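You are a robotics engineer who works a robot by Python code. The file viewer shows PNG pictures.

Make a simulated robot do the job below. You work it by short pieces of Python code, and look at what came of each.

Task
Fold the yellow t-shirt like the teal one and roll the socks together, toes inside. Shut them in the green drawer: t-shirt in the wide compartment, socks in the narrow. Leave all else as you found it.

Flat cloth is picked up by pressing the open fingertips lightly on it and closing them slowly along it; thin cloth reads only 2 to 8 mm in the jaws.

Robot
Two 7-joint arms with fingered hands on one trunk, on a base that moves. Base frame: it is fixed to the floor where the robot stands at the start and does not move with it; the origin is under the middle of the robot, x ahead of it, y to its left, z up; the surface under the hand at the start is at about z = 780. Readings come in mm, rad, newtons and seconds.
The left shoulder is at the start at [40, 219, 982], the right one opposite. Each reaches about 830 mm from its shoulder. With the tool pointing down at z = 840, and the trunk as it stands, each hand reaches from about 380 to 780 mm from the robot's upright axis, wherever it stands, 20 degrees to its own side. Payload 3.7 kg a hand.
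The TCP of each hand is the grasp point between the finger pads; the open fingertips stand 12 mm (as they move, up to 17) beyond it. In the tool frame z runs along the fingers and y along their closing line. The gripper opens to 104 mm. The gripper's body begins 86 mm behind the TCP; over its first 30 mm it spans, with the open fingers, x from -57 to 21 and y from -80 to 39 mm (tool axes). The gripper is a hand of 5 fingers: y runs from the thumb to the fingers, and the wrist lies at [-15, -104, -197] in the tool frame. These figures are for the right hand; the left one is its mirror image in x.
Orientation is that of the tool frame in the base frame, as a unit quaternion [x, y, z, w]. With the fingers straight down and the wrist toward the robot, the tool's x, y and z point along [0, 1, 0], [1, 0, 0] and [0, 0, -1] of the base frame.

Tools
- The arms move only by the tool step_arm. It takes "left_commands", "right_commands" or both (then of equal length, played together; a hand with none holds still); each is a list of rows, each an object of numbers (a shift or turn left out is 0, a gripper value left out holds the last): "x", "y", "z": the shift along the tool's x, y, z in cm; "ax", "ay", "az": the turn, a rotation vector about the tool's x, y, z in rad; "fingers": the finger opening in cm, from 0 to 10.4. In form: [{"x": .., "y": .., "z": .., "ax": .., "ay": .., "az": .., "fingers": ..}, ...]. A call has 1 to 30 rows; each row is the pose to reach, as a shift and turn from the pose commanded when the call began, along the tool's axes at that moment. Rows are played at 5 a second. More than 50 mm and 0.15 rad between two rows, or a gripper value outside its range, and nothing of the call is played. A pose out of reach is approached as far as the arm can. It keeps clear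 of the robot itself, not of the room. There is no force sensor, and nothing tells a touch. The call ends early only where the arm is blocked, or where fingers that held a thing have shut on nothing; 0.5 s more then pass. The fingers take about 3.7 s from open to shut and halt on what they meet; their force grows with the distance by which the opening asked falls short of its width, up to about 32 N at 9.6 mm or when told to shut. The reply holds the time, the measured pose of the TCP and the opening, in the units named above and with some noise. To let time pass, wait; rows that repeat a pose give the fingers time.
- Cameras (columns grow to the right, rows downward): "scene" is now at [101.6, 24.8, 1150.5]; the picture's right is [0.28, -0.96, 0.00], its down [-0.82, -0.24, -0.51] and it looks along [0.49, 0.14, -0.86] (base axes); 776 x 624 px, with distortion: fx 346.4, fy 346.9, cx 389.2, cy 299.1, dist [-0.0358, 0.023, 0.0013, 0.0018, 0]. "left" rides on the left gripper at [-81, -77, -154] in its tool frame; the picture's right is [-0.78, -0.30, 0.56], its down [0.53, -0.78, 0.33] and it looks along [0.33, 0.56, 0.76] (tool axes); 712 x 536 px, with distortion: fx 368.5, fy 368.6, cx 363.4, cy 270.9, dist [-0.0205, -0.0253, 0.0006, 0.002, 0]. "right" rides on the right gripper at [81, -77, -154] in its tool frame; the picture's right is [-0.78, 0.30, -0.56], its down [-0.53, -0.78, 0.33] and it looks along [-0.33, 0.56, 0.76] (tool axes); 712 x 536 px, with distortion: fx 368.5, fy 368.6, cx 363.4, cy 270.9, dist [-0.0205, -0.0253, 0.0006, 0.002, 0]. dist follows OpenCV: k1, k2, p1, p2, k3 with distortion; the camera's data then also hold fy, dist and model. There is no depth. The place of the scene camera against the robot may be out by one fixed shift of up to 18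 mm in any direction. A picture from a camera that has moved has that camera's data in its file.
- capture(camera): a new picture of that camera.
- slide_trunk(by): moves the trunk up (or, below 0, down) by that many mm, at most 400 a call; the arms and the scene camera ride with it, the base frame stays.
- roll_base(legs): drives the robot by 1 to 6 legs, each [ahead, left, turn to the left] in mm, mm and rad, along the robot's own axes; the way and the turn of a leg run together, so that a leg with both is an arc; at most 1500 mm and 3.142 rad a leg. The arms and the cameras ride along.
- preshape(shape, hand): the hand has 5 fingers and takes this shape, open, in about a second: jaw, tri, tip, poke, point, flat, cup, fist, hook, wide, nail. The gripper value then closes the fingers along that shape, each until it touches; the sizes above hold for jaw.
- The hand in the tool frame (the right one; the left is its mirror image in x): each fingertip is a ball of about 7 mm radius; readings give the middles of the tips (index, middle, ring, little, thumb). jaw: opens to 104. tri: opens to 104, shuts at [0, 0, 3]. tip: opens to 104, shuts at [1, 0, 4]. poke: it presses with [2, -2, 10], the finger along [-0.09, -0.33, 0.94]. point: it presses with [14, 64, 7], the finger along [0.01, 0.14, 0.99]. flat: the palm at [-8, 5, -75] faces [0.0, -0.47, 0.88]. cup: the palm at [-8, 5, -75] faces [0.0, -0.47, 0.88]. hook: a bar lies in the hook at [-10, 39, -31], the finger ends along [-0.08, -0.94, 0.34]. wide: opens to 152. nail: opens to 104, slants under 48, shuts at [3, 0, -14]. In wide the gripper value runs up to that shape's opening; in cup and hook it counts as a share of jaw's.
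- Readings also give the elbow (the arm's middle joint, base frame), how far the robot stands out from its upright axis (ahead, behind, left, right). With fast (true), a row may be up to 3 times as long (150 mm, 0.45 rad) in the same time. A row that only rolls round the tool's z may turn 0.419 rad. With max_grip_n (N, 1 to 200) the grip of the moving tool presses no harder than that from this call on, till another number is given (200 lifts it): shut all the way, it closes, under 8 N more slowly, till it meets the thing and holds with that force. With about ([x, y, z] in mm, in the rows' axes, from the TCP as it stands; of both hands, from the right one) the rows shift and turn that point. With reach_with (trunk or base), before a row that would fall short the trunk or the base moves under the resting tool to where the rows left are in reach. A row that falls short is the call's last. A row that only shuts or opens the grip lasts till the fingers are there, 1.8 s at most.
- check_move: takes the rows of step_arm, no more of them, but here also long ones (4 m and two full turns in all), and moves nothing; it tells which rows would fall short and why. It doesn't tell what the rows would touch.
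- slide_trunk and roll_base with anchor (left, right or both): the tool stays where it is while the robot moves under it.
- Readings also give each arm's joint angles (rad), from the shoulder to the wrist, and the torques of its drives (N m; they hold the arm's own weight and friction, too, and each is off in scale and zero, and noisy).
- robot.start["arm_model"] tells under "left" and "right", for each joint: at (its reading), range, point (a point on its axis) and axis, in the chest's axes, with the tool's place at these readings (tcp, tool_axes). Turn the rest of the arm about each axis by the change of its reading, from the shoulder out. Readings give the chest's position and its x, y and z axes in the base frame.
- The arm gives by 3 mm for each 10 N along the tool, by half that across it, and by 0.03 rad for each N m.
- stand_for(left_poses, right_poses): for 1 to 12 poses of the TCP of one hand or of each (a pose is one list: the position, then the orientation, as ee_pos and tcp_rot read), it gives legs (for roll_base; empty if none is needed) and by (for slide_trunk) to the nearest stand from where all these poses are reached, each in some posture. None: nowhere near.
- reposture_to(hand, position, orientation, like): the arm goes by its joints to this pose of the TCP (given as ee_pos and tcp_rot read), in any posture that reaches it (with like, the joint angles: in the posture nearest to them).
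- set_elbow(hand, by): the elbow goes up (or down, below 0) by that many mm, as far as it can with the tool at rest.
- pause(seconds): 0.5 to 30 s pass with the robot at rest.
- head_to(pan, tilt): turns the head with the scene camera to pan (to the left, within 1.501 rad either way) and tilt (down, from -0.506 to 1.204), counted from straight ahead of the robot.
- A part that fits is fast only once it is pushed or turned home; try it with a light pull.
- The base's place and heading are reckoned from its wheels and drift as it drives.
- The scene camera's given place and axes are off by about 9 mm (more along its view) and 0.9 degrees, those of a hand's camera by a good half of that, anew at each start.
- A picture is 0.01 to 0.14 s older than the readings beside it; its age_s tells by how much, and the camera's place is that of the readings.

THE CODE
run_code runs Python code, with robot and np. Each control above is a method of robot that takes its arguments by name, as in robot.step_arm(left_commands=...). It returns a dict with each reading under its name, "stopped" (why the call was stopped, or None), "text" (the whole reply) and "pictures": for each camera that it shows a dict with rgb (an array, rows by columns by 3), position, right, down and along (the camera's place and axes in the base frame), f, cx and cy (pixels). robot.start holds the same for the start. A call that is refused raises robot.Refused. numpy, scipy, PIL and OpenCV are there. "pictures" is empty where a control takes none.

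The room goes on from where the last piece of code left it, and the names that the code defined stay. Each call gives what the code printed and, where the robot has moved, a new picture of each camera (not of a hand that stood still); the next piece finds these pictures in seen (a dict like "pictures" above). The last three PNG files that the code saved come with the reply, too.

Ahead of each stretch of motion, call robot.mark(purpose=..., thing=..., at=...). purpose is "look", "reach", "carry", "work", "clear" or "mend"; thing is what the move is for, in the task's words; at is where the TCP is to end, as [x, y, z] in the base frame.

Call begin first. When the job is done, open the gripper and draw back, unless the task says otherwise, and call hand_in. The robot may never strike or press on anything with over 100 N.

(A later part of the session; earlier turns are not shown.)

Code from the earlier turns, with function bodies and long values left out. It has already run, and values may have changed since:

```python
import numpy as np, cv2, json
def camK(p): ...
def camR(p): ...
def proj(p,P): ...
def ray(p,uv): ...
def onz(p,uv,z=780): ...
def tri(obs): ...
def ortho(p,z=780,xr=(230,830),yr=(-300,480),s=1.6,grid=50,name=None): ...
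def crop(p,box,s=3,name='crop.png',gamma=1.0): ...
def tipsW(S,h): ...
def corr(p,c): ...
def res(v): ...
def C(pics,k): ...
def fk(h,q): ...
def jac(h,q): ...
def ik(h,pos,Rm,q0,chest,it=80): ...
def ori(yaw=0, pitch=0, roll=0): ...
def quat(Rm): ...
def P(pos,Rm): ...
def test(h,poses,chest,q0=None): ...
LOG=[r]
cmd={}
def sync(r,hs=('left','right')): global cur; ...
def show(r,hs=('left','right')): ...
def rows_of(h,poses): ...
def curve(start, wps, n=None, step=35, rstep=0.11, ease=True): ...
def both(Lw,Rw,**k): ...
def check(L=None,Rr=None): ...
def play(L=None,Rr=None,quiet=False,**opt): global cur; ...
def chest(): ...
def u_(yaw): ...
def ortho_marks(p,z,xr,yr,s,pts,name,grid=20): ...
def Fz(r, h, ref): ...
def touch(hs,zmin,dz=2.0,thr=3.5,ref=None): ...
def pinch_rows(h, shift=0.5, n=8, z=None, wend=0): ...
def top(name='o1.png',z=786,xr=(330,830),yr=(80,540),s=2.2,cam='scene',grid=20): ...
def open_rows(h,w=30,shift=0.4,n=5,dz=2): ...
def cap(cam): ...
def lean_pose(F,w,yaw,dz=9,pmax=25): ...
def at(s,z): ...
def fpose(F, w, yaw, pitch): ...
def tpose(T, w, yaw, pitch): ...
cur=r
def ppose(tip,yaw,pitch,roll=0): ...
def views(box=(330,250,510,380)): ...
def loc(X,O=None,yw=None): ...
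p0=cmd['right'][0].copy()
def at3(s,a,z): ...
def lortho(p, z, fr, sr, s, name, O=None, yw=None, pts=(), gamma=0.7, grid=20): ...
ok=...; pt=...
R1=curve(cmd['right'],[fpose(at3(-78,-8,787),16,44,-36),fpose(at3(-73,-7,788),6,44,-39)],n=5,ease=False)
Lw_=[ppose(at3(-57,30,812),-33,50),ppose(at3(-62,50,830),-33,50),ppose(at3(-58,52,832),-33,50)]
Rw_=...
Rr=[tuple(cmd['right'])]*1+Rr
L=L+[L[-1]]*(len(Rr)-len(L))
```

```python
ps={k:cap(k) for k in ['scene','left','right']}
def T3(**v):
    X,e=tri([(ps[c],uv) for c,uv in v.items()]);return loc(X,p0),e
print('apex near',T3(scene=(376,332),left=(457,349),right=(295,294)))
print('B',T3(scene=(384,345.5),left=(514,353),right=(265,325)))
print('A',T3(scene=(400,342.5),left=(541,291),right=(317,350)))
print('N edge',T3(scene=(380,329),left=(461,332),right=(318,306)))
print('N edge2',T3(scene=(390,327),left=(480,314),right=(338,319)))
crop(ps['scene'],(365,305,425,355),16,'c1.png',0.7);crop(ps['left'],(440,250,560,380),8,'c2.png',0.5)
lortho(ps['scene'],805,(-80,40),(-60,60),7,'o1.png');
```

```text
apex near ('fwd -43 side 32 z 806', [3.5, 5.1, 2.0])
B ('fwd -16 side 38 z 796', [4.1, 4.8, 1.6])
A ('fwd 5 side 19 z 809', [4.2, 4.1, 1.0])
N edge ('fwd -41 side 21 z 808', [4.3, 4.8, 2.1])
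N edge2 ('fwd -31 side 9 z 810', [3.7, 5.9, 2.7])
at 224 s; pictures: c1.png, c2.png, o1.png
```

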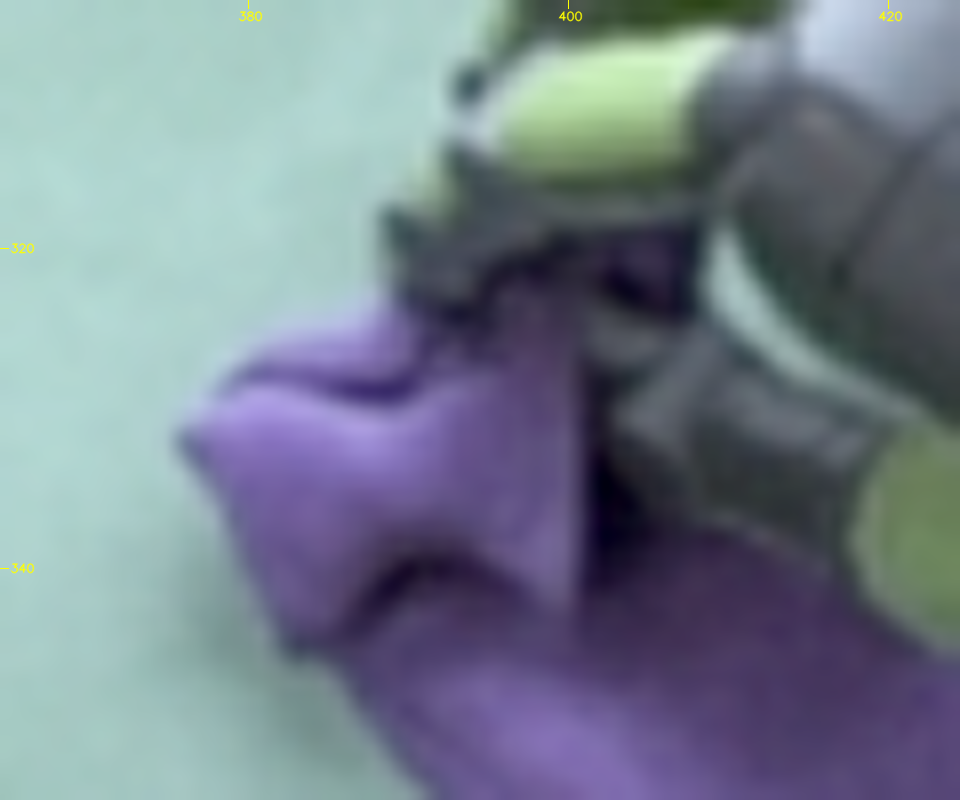

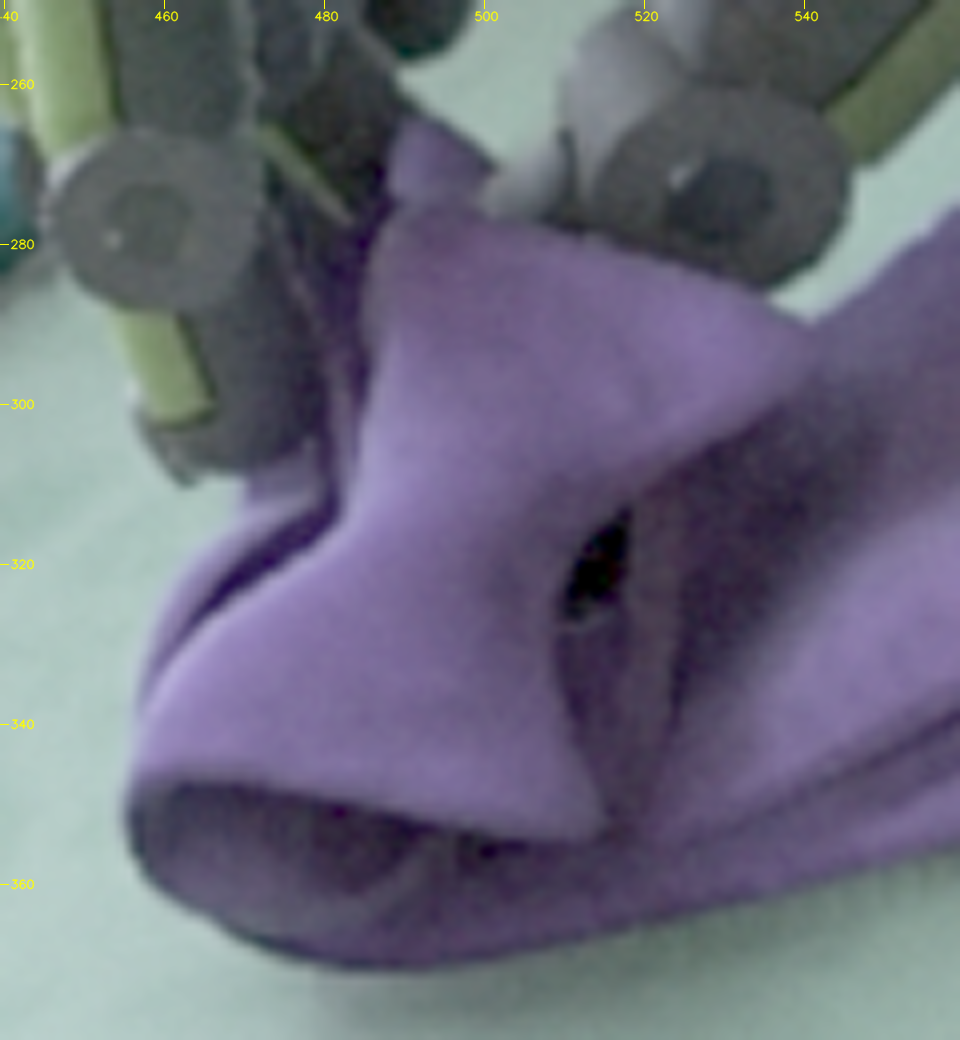

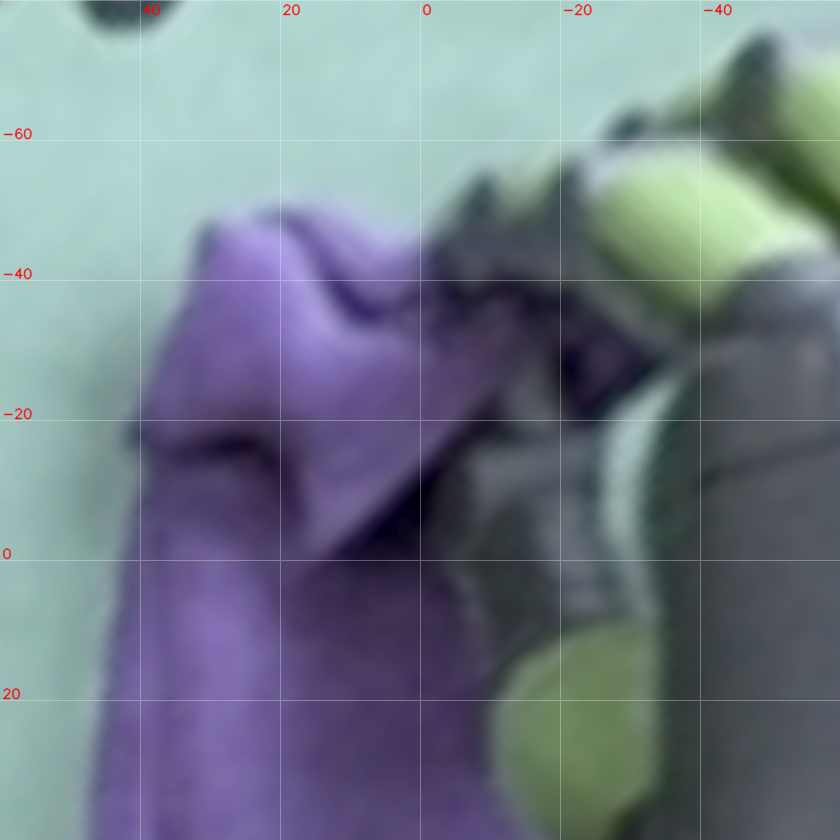

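```python
Rw_=[(at3(-16,-7,812),ori(49,46),0),(at3(-8,-7,805),ori(50,46),0)]
Lw_=[ppose(at3(-42,26,830),-33,52),ppose(at3(-35,16,818),-33,52),ppose(at3(-34,15,797),-33,52)]
L=curve(cmd['left'],Lw_,n=8);Rr=curve(cmd['right'],Rw_,n=4);Rr=Rr+[Rr[-1]]*4
if check(L,Rr).startswith('every'):
    robot.mark(purpose='work',thing='socks',at=Rr[-1][0].round().tolist())
    ref=cur
    r=play(L,Rr)
    print([loc(T,p0) for T in tipsW(r,'right')],loc(tipsW(r,'left')[0],p0),Fz(r,'left',ref))
    views((340,280,470,380))
```

```text
every row is in reach
left fingertips at the last pose, as now bent (base frame): [[467.0, 28.0, 797.0], [438.0, 60.0, 824.0], [439.0, 79.0, 827.0], [442.0, 92.0, 830.0], [435.0, 45.0, 821.0]]
right fingertips at the last pose, as now bent (base frame): [[466.0, 8.0, 810.0], [479.0, -6.0, 810.0], [488.0, -21.0, 809.0], [494.0, -36.0, 819.0], [462.0, -7.0, 802.0]]
t 227.2 stopped None base [-10.9, 17.8, 0.003] chest [-14.0, 21.0, 1140.4]
left [466.2, 31.1, 798.9] err [0.6 1.1 0.2] rerr [-0.001 -0.    -0.   ] w 0.0 q [0.07, 0.38, -0.67, 1.81, -0.78, -0.14, 1.12]
    tau [6.99, 1.02, 3.47, 7.19, -0.07, 0.58, 0.14] tips [[-2.1, 1.0, 2.6], [9.1, -4.8, -47.3], [24.8, -6.7, -56.8], [-5.7, -3.5, -40.6]]
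right [463.9, -6.7, 805.1] err [1.  0.7 0.1] rerr [0.004 0.    0.005] w 5.2 q [0.43, 0.72, -1.0, 1.78, -0.1, 0.0, 0.85]
    tau [8.37, 1.86, 5.04, 5.06, 0.02, 0.8, -0.07] tips [[7.9, 11.8, 4.4], [-11.1, 10.0, 3.4], [-28.3, 4.0, 0.5], [1.8, -3.9, 1.1]]
['fwd -20 side 2 z 811', 'fwd -20 side -17 z 810', 'fwd -15 side -35 z 808', 'fwd -10 side -49 z 818', 'fwd -7 side -6 z 802'] fwd -36 side 15 z 798 [-0.1  5.1  0.9]
at 227 s; pictures: scene, right, left, c1.png, c2.png, c3.png
```

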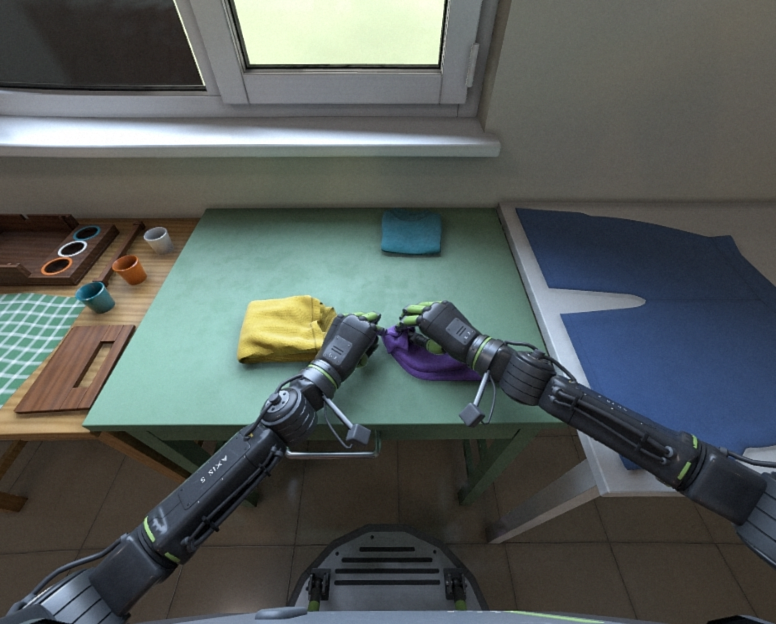

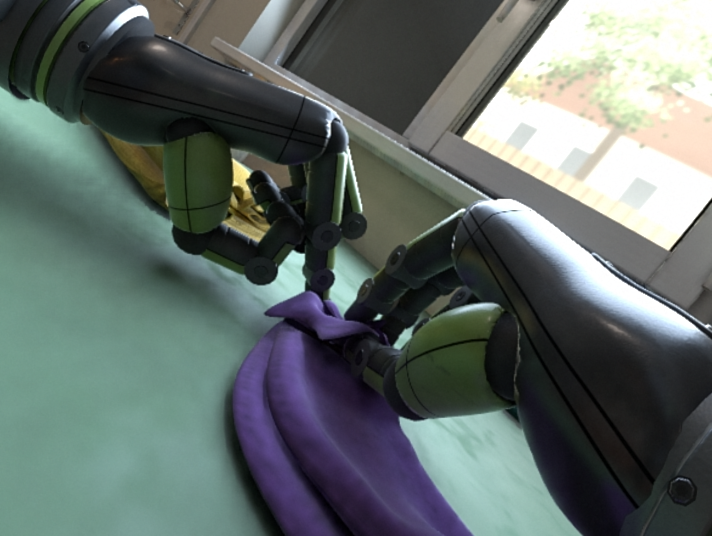

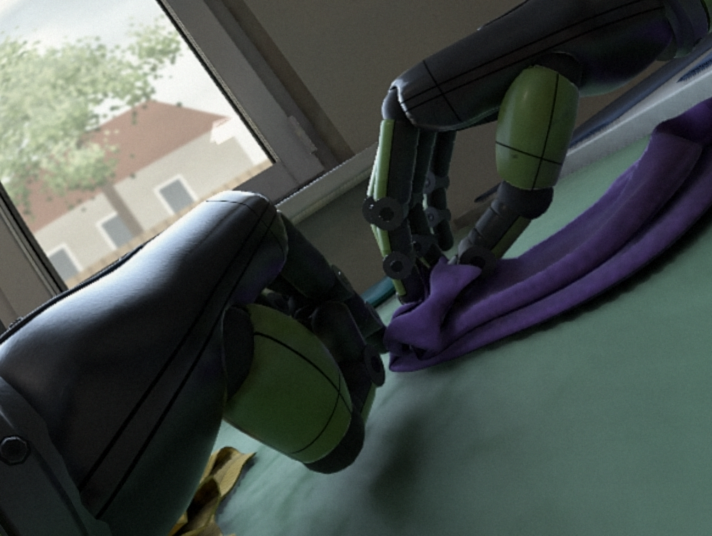

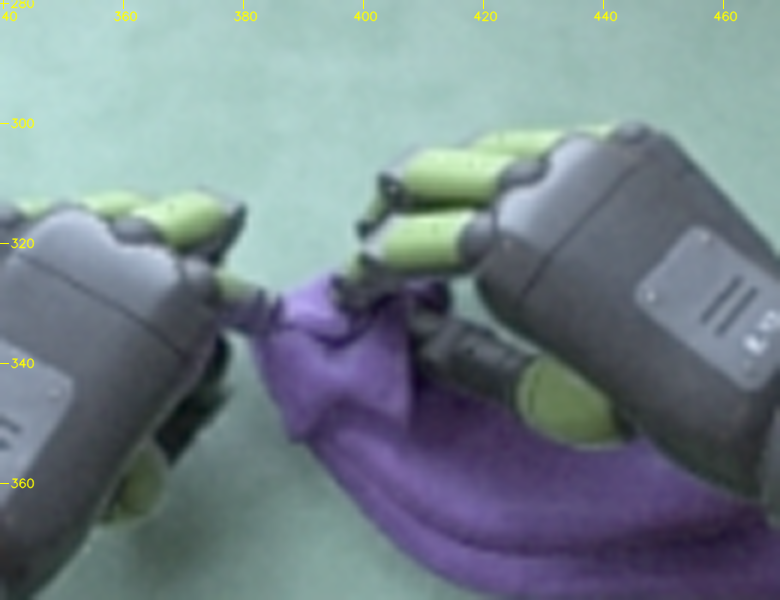

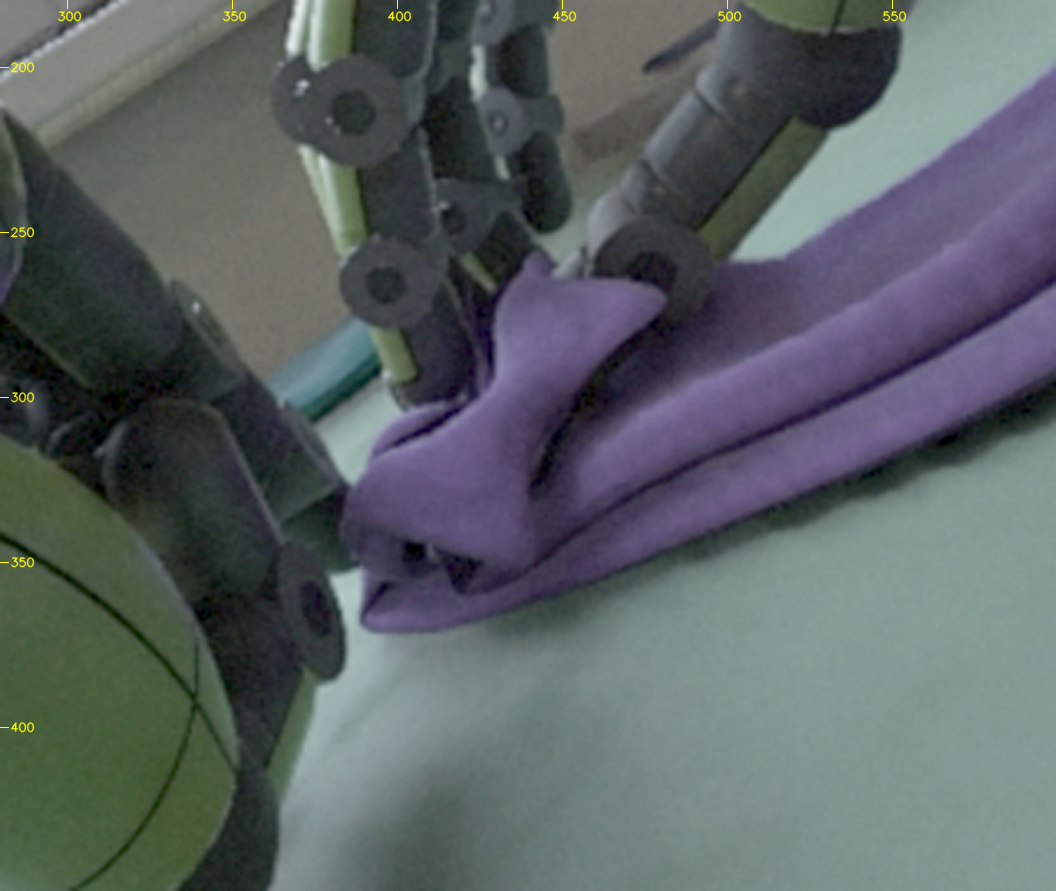

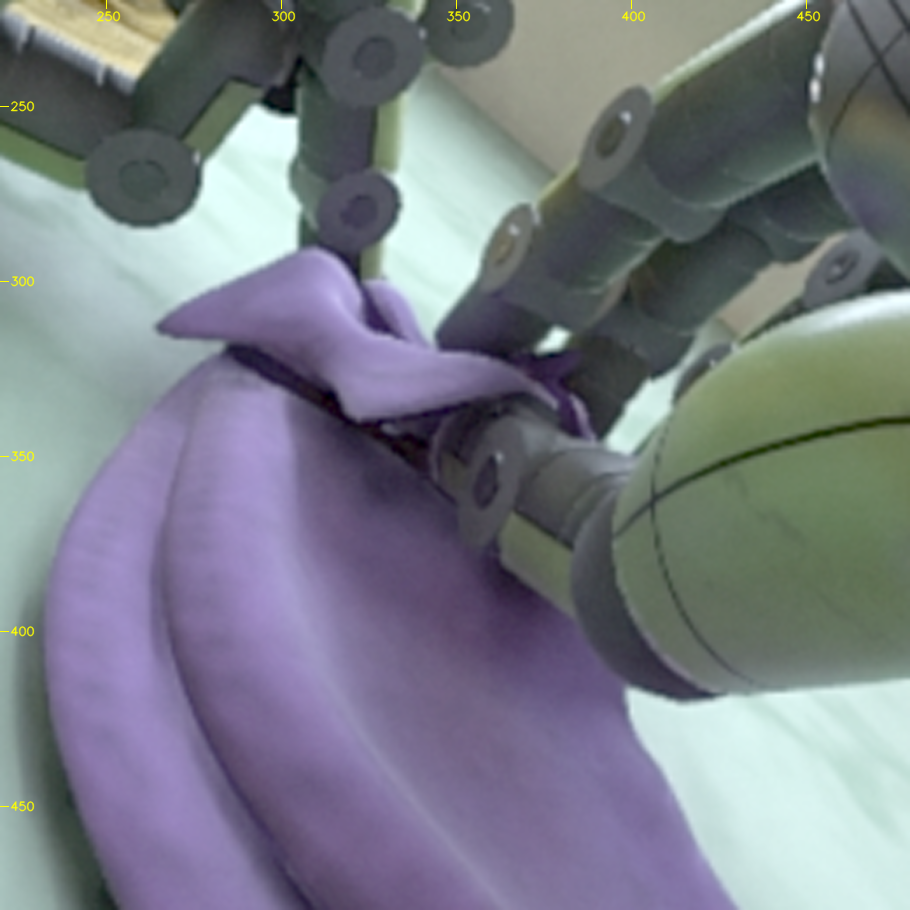

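```python
ps={k:cap(k) for k in ['scene','left','right']}
print('F top',T3(scene=(387,336),left=(397,318),right=(310,291)))
print('N edge',T3(scene=(389,332),left=(397,311),right=(326,300)))
print('N edge2',T3(scene=(397,336),left=(422,301),right=(340,317)))
print('B',T3(scene=(389,353),left=(441,349),right=(264,313)))
print('A',T3(scene=(407.5,350),left=(481,270),right=(321,338)))
lortho(ps['scene'],808,(-70,50),(-60,60),7,'o1.png',pts=[tipsW(cur,'left')[0],tipsW(cur,'right')[0]]);
ortho(ps['scene'],z=788,xr=(330,520),yr=(-230,60),s=3.3,grid=20,name='o2.png');
crop(ps['left'],(350,240,490,390),6.5,'c2.png',0.5)
```

```text
F top ('fwd -20 side 25 z 808', [5.0, 6.4, 3.4])
N edge ('fwd -23 side 16 z 808', [4.8, 6.1, 2.7])
N edge2 ('fwd -10 side 10 z 806', [2.8, 4.9, 2.6])
B ('fwd 0 side 40 z 792', [3.9, 5.1, 2.4])
A ('fwd 24 side 19 z 806', [3.7, 4.3, 1.7])
at 227 s; pictures: o1.png, o2.png, c2.png
```

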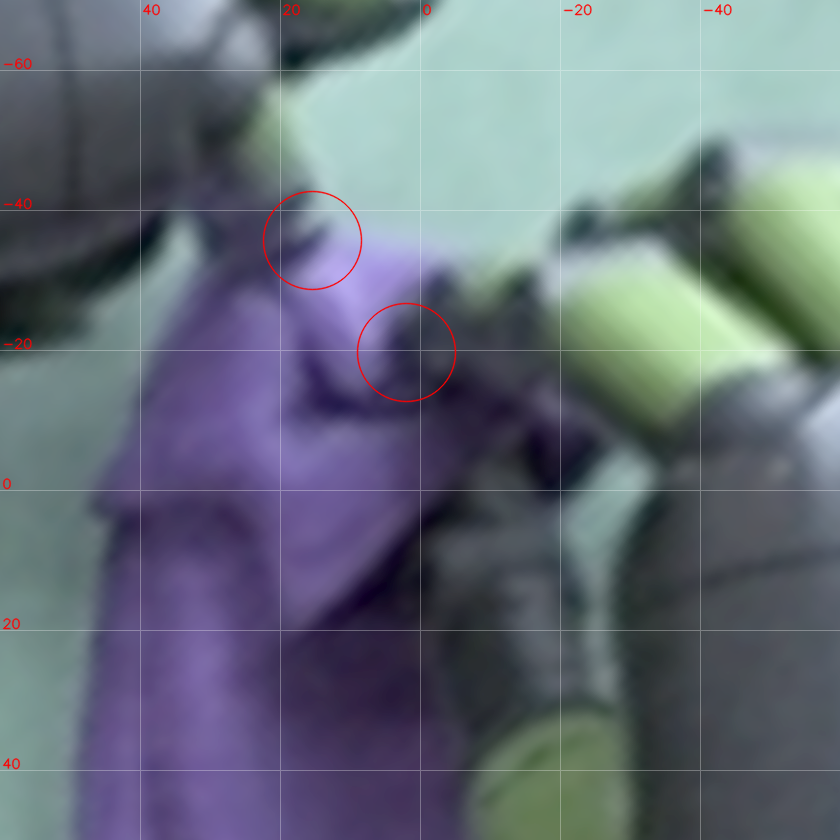

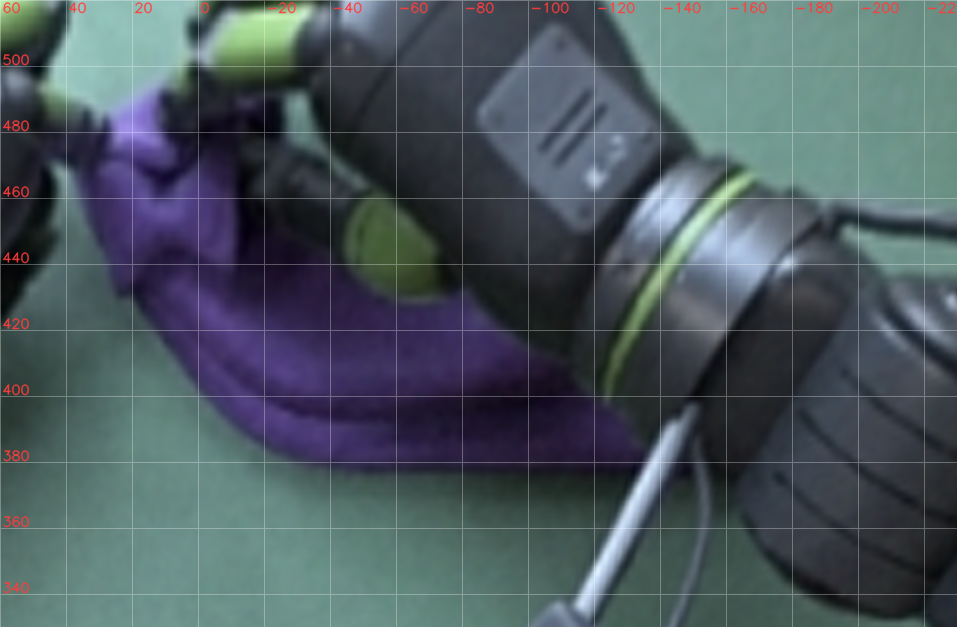

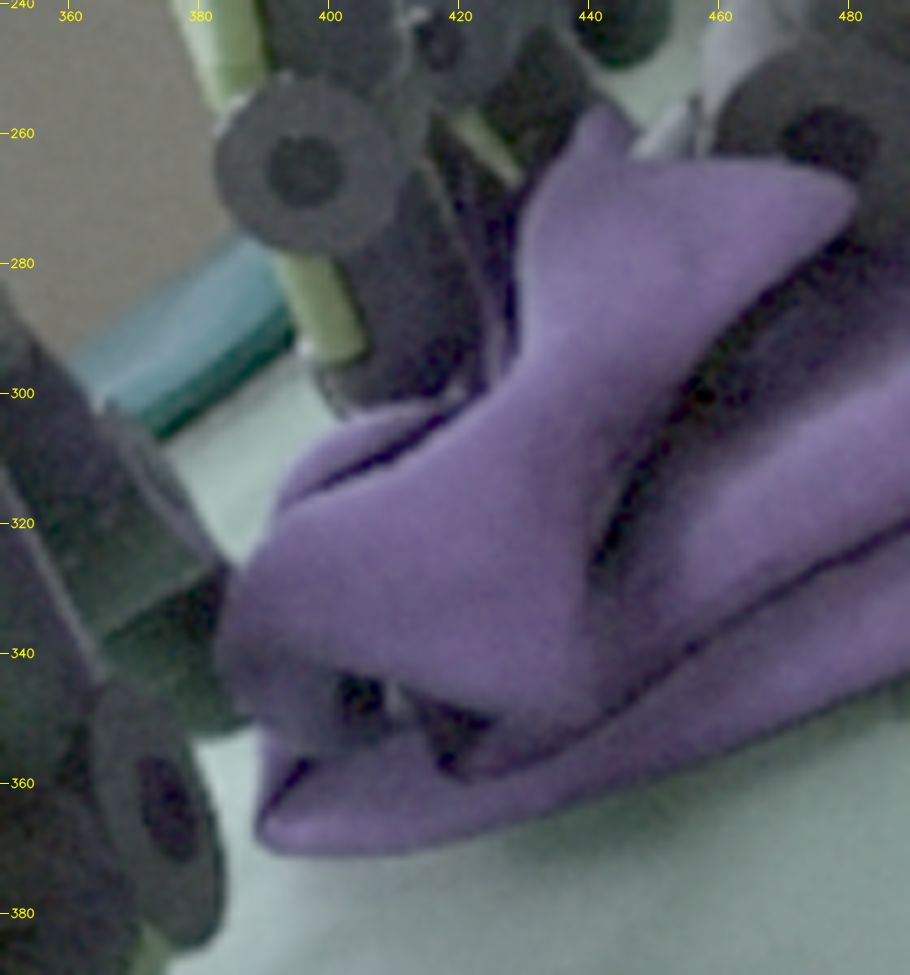

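```python
R1=curve(cmd['right'],[fpose(at3(-18,-6,807),9,49,32),fpose(at3(-17,-6,801),22,47,10),fpose(at3(-16,-6,797),40,45,-6),fpose(at3(-16,-6,796),46,44,-16)],n=9,ease=False)
L1=curve(cmd['left'],[ppose(at3(-42,19,806),-33,52),ppose(at3(-38,19,820),-33,52),ppose(at3(-30,17,818),-33,52)],n=9)
if check(L1,R1).startswith('every'):
    robot.mark(purpose='work',thing='socks',at=R1[-1][0].round().tolist())
    ref=cur
    r=play(L1,R1)
    print([loc(T,p0) for T in tipsW(r,'right')],loc(tipsW(r,'left')[0],p0))
    views((340,280,470,380))
    lortho(cap('scene'),797,(-70,50),(-60,60),7,'c1.png',pts=[tipsW(cur,'left')[0],tipsW(cur,'right')[0]]);
```

```text
every row is in reach
left fingertips at the last pose, as now bent (base frame): [[464.0, 27.0, 818.0], [434.0, 59.0, 845.0], [435.0, 77.0, 848.0], [437.0, 90.0, 851.0], [430.0, 44.0, 842.0]]
right fingertips at the last pose, as now bent (base frame): [[451.0, -7.0, 800.0], [463.0, -21.0, 802.0], [472.0, -36.0, 807.0], [486.0, -42.0, 818.0], [445.0, -21.0, 808.0]]
t 229.6 stopped None base [-10.9, 17.8, 0.003] chest [-13.1, 21.9, 1141.3]
left [462.5, 30.5, 820.0] err [1.2 1.9 0.3] rerr [-0.002  0.001 -0.003] w 0.0 q [0.12, 0.44, -0.73, 1.88, -0.71, -0.23, 1.11]
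    tau [7.82, 0.51, 4.05, 6.97, -0.11, 0.45, 0.11] tips [[-2.0, 0.5, 3.0], [9.1, -4.8, -47.3], [24.8, -6.7, -56.8], [-5.7, -3.5, -40.6]]
right [449.6, -18.5, 808.8] err [1.6 1.9 0.7] rerr [0.002 0.003 0.002] w 50.0 q [1.51, 0.46, -1.85, 1.68, 1.27, -0.95, 0.57]
    tau [13.02, -1.34, 5.98, 1.08, 0.02, 0.29, -0.01] tips [[5.3, 34.0, 3.9], [-10.4, 32.0, 4.3], [-28.0, 30.3, 0.5], [-0.1, -31.7, 3.0]]
['fwd -22 side -0 z 796', 'fwd -20 side -16 z 796', 'fwd -20 side -34 z 800', 'fwd -26 side -49 z 811', 'fwd 41 side -6 z 815'] fwd -33 side 17 z 819
at 230 s; pictures: scene, right, left, c2.png, c3.png, c1.png
```

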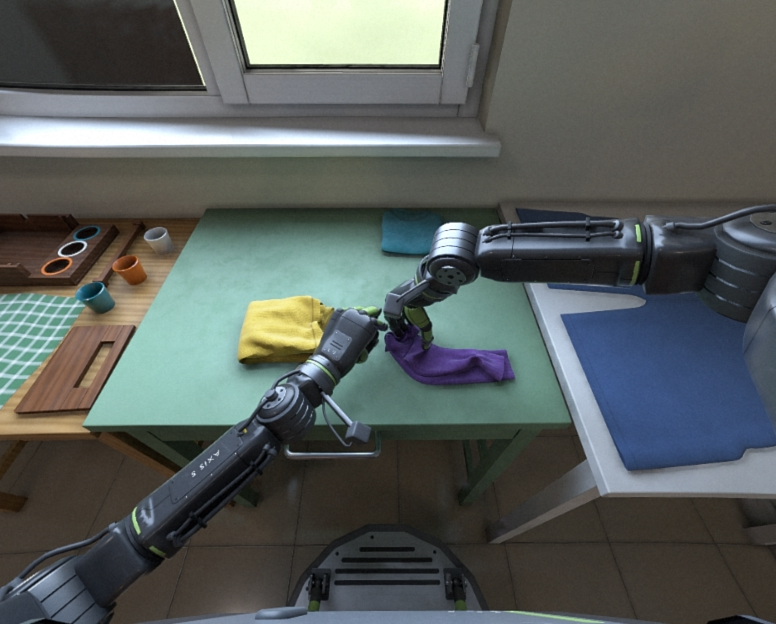

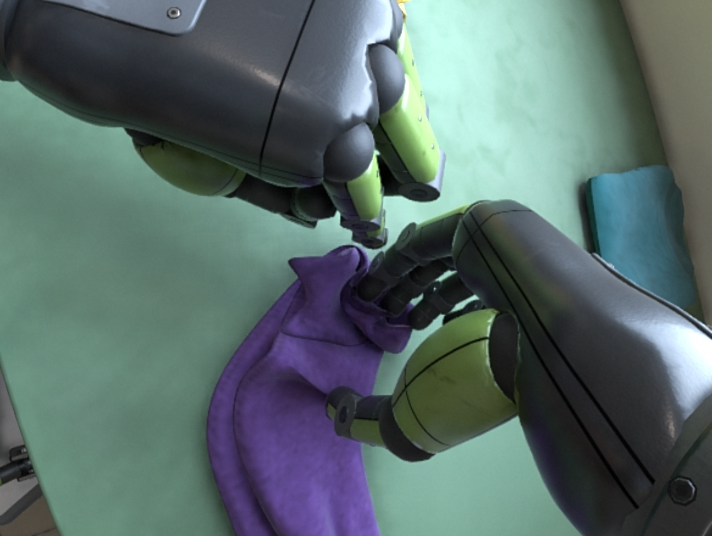

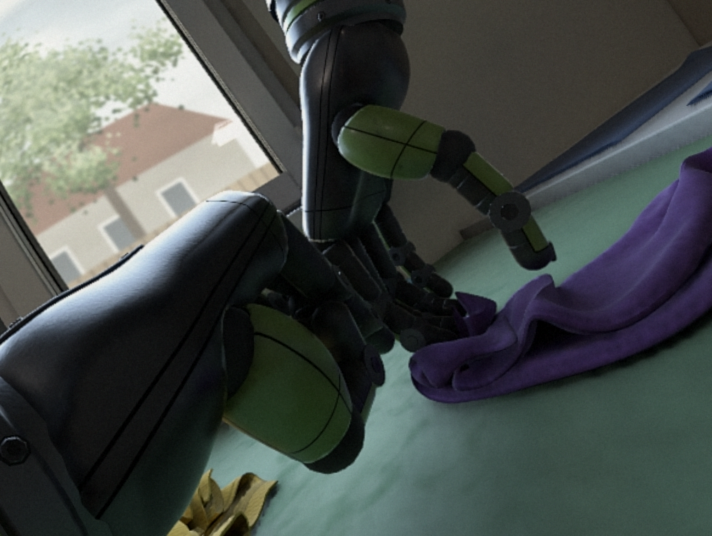

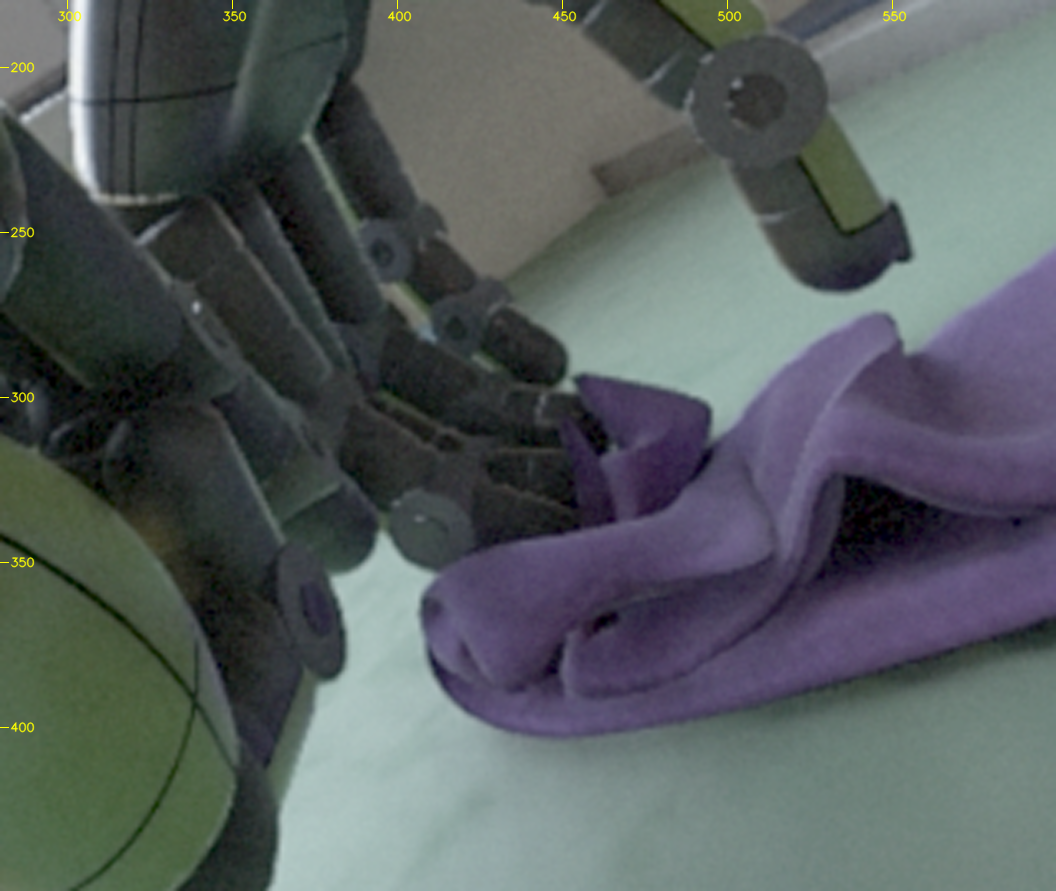

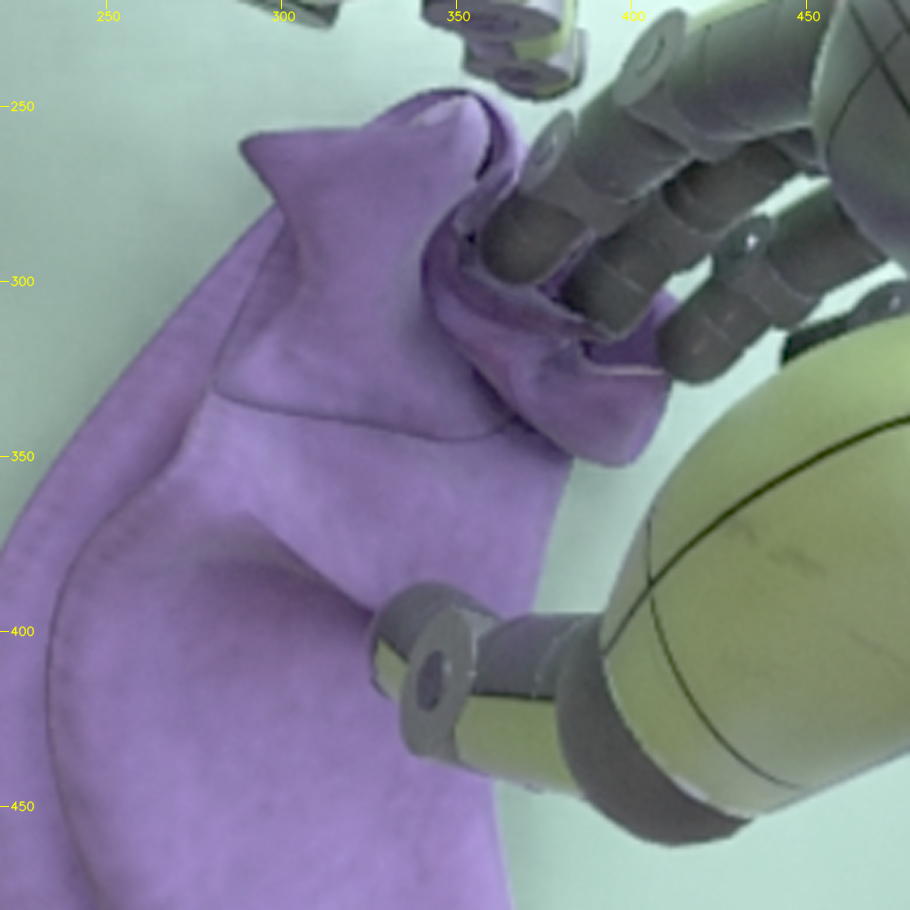

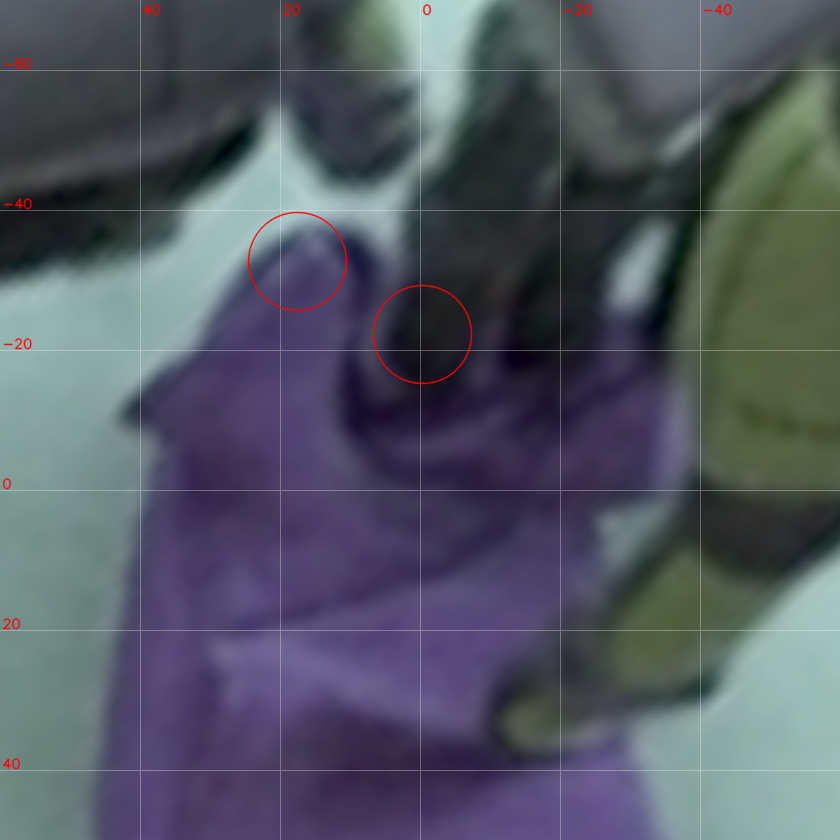

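```python
ps={k:cap(k) for k in ['scene','left','right']}
crop(ps['scene'],(350,285,430,345),12,'c1.png',0.6);crop(ps['right'],(330,130,480,300),6,'c3.png',0.6)
old=[l for l in LOG[-2:]]
print(cur['left_ee_pos'])
```

```text
[462.5, 30.5, 820.0]
at 230 s; pictures: c1.png, c3.png
```

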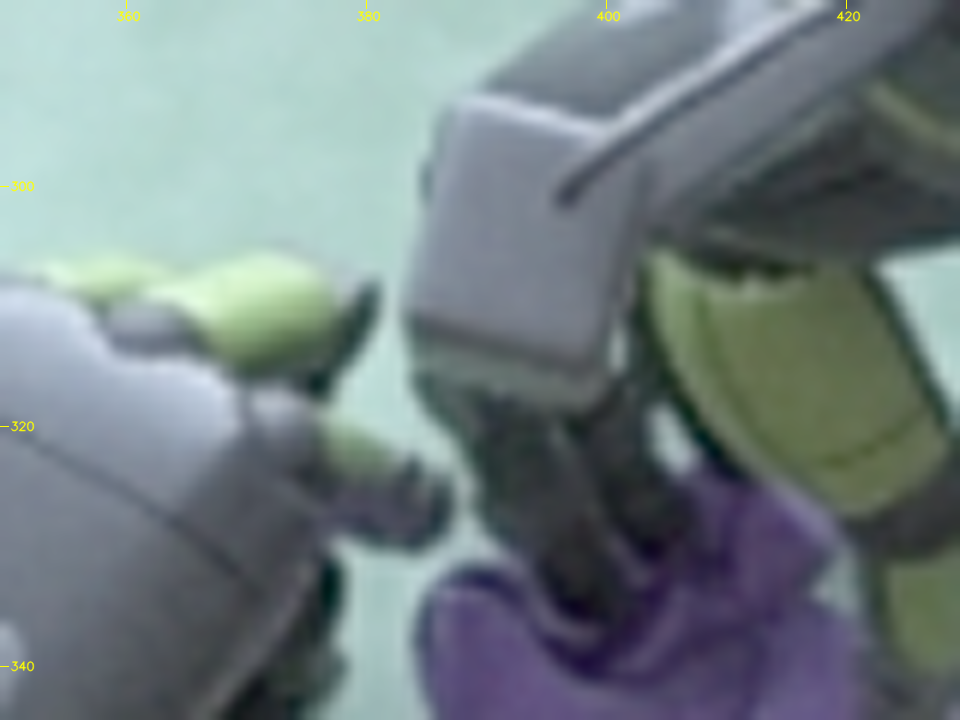

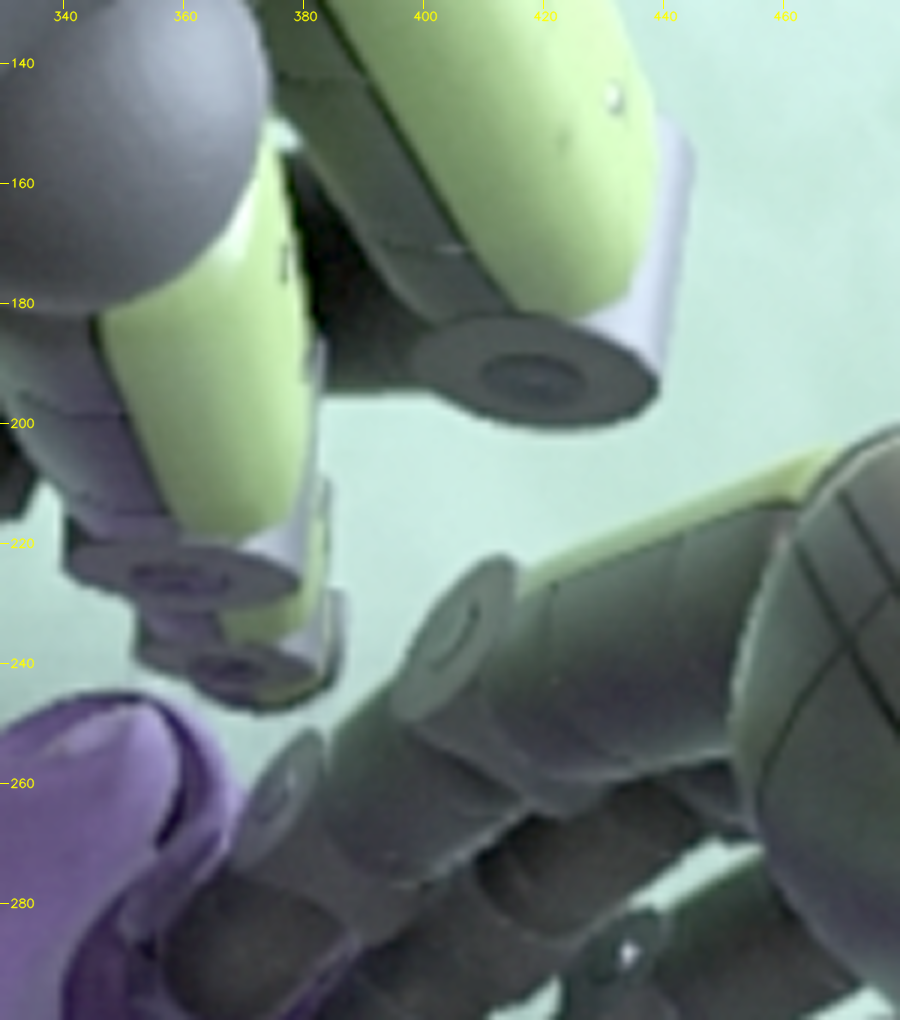

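```python
print(T3(scene=(379.3,311),right=(418,192)),loc(tipsW(cur,'left')[0],p0))
print('right idx PIP',T3(left=(352,300),right=(405,235)))
for z in (850,860,870): print(loc(np.ravel(onz(ps['right'],(418,192),z)),p0),loc(np.ravel(onz(ps['scene'],(379.3,311),z)),p0))
```

```text
('fwd -39 side 28 z 868', [2.3, 2.3]) fwd -33 side 17 z 819
right idx PIP ('fwd -34 side 16 z 842', [0.4, 0.4])
fwd -50 side 23 z 850 fwd -53 side 16 z 850
fwd -43 side 27 z 860 fwd -47 side 22 z 860
fwd -36 side 31 z 870 fwd -40 side 27 z 870
at 230 s; pictures: none, as the robot has not moved
```

```python
R1=curve(cmd['right'],[fpose(at3(-16,-7,801),44,44,-17),fpose(at3(-13,-25,802),38,44,-22)],n=5)
L1=curve(cmd['left'],[ppose(at3(-31,17,817),-33,52),ppose(at3(-23,2,813),-33,52)],n=5)
L2=curve(L1[-1],[ppose(at3(-22,2,795),-33,52)],n=3)
R2=[R1[-1]]*3
R3=curve(R2[-1],[fpose(at3(-16,-26,816),36,44,-26),fpose(at3(-50,-25,815),32,44,-38)],n=6)
L3=[L2[-1]]*6
L,Rr=L1+L2+L3,R1+R2+R3
if check(L,Rr).startswith('every'):
    robot.mark(purpose='work',thing='socks',at=Rr[-1][0].round().tolist())
    r=play(L,Rr)
    print([loc(T,p0) for T in tipsW(r,'right')],loc(tipsW(r,'left')[0],p0))
    views((340,280,470,380))
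    lortho(cap('scene'),797,(-70,50),(-60,60),7,'c1.png',pts=[tipsW(cur,'left')[0]]);
```

```text
every row is in reach
left fingertips at the last pose, as now bent (base frame): [[468.0, 11.0, 795.0], [439.0, 43.0, 822.0], [440.0, 61.0, 825.0], [442.0, 74.0, 828.0], [435.0, 27.0, 819.0]]
right fingertips at the last pose, as now bent (base frame): [[506.0, 20.0, 810.0], [519.0, 7.0, 810.0], [532.0, -4.0, 814.0], [549.0, -8.0, 822.0], [476.0, -19.0, 849.0]]
t 233.5 stopped None base [-10.9, 17.8, 0.003] chest [-12.9, 21.9, 1140.9]
left [466.9, 13.9, 797.0] err [0.9 1.6 0.3] rerr [-0.001 -0.001 -0.002] w 0.0 q [0.09, 0.34, -0.7, 1.78, -0.83, -0.16, 1.14]
    tau [6.81, -0.84, 3.28, 7.21, -0.14, 0.56, 0.19] tips [[-2.2, 0.3, 3.2], [9.1, -4.8, -47.3], [24.8, -6.7, -56.8], [-5.7, -3.5, -40.6]]
right [495.7, -0.3, 832.2] err [ 1.3  1.7 -0.1] rerr [0.002 0.001 0.001] w 33.2 q [1.52, 0.07, -1.81, 0.98, 1.66, -1.35, 0.15]
    tau [15.7, -1.64, 5.09, -0.32, 0.15, 0.09, -0.04] tips [[5.9, 22.9, 4.4], [-11.0, 22.8, 4.0], [-28.8, 24.6, 0.3], [-0.4, -23.9, 2.8]]
['fwd -52 side -19 z 815', 'fwd -52 side -36 z 815', 'fwd -56 side -53 z 817', 'fwd -64 side -67 z 826', 'fwd -16 side -25 z 845'] fwd -24 side 2 z 795
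at 234 s; pictures: scene, right, left, c2.png, c3.png, c1.png
```

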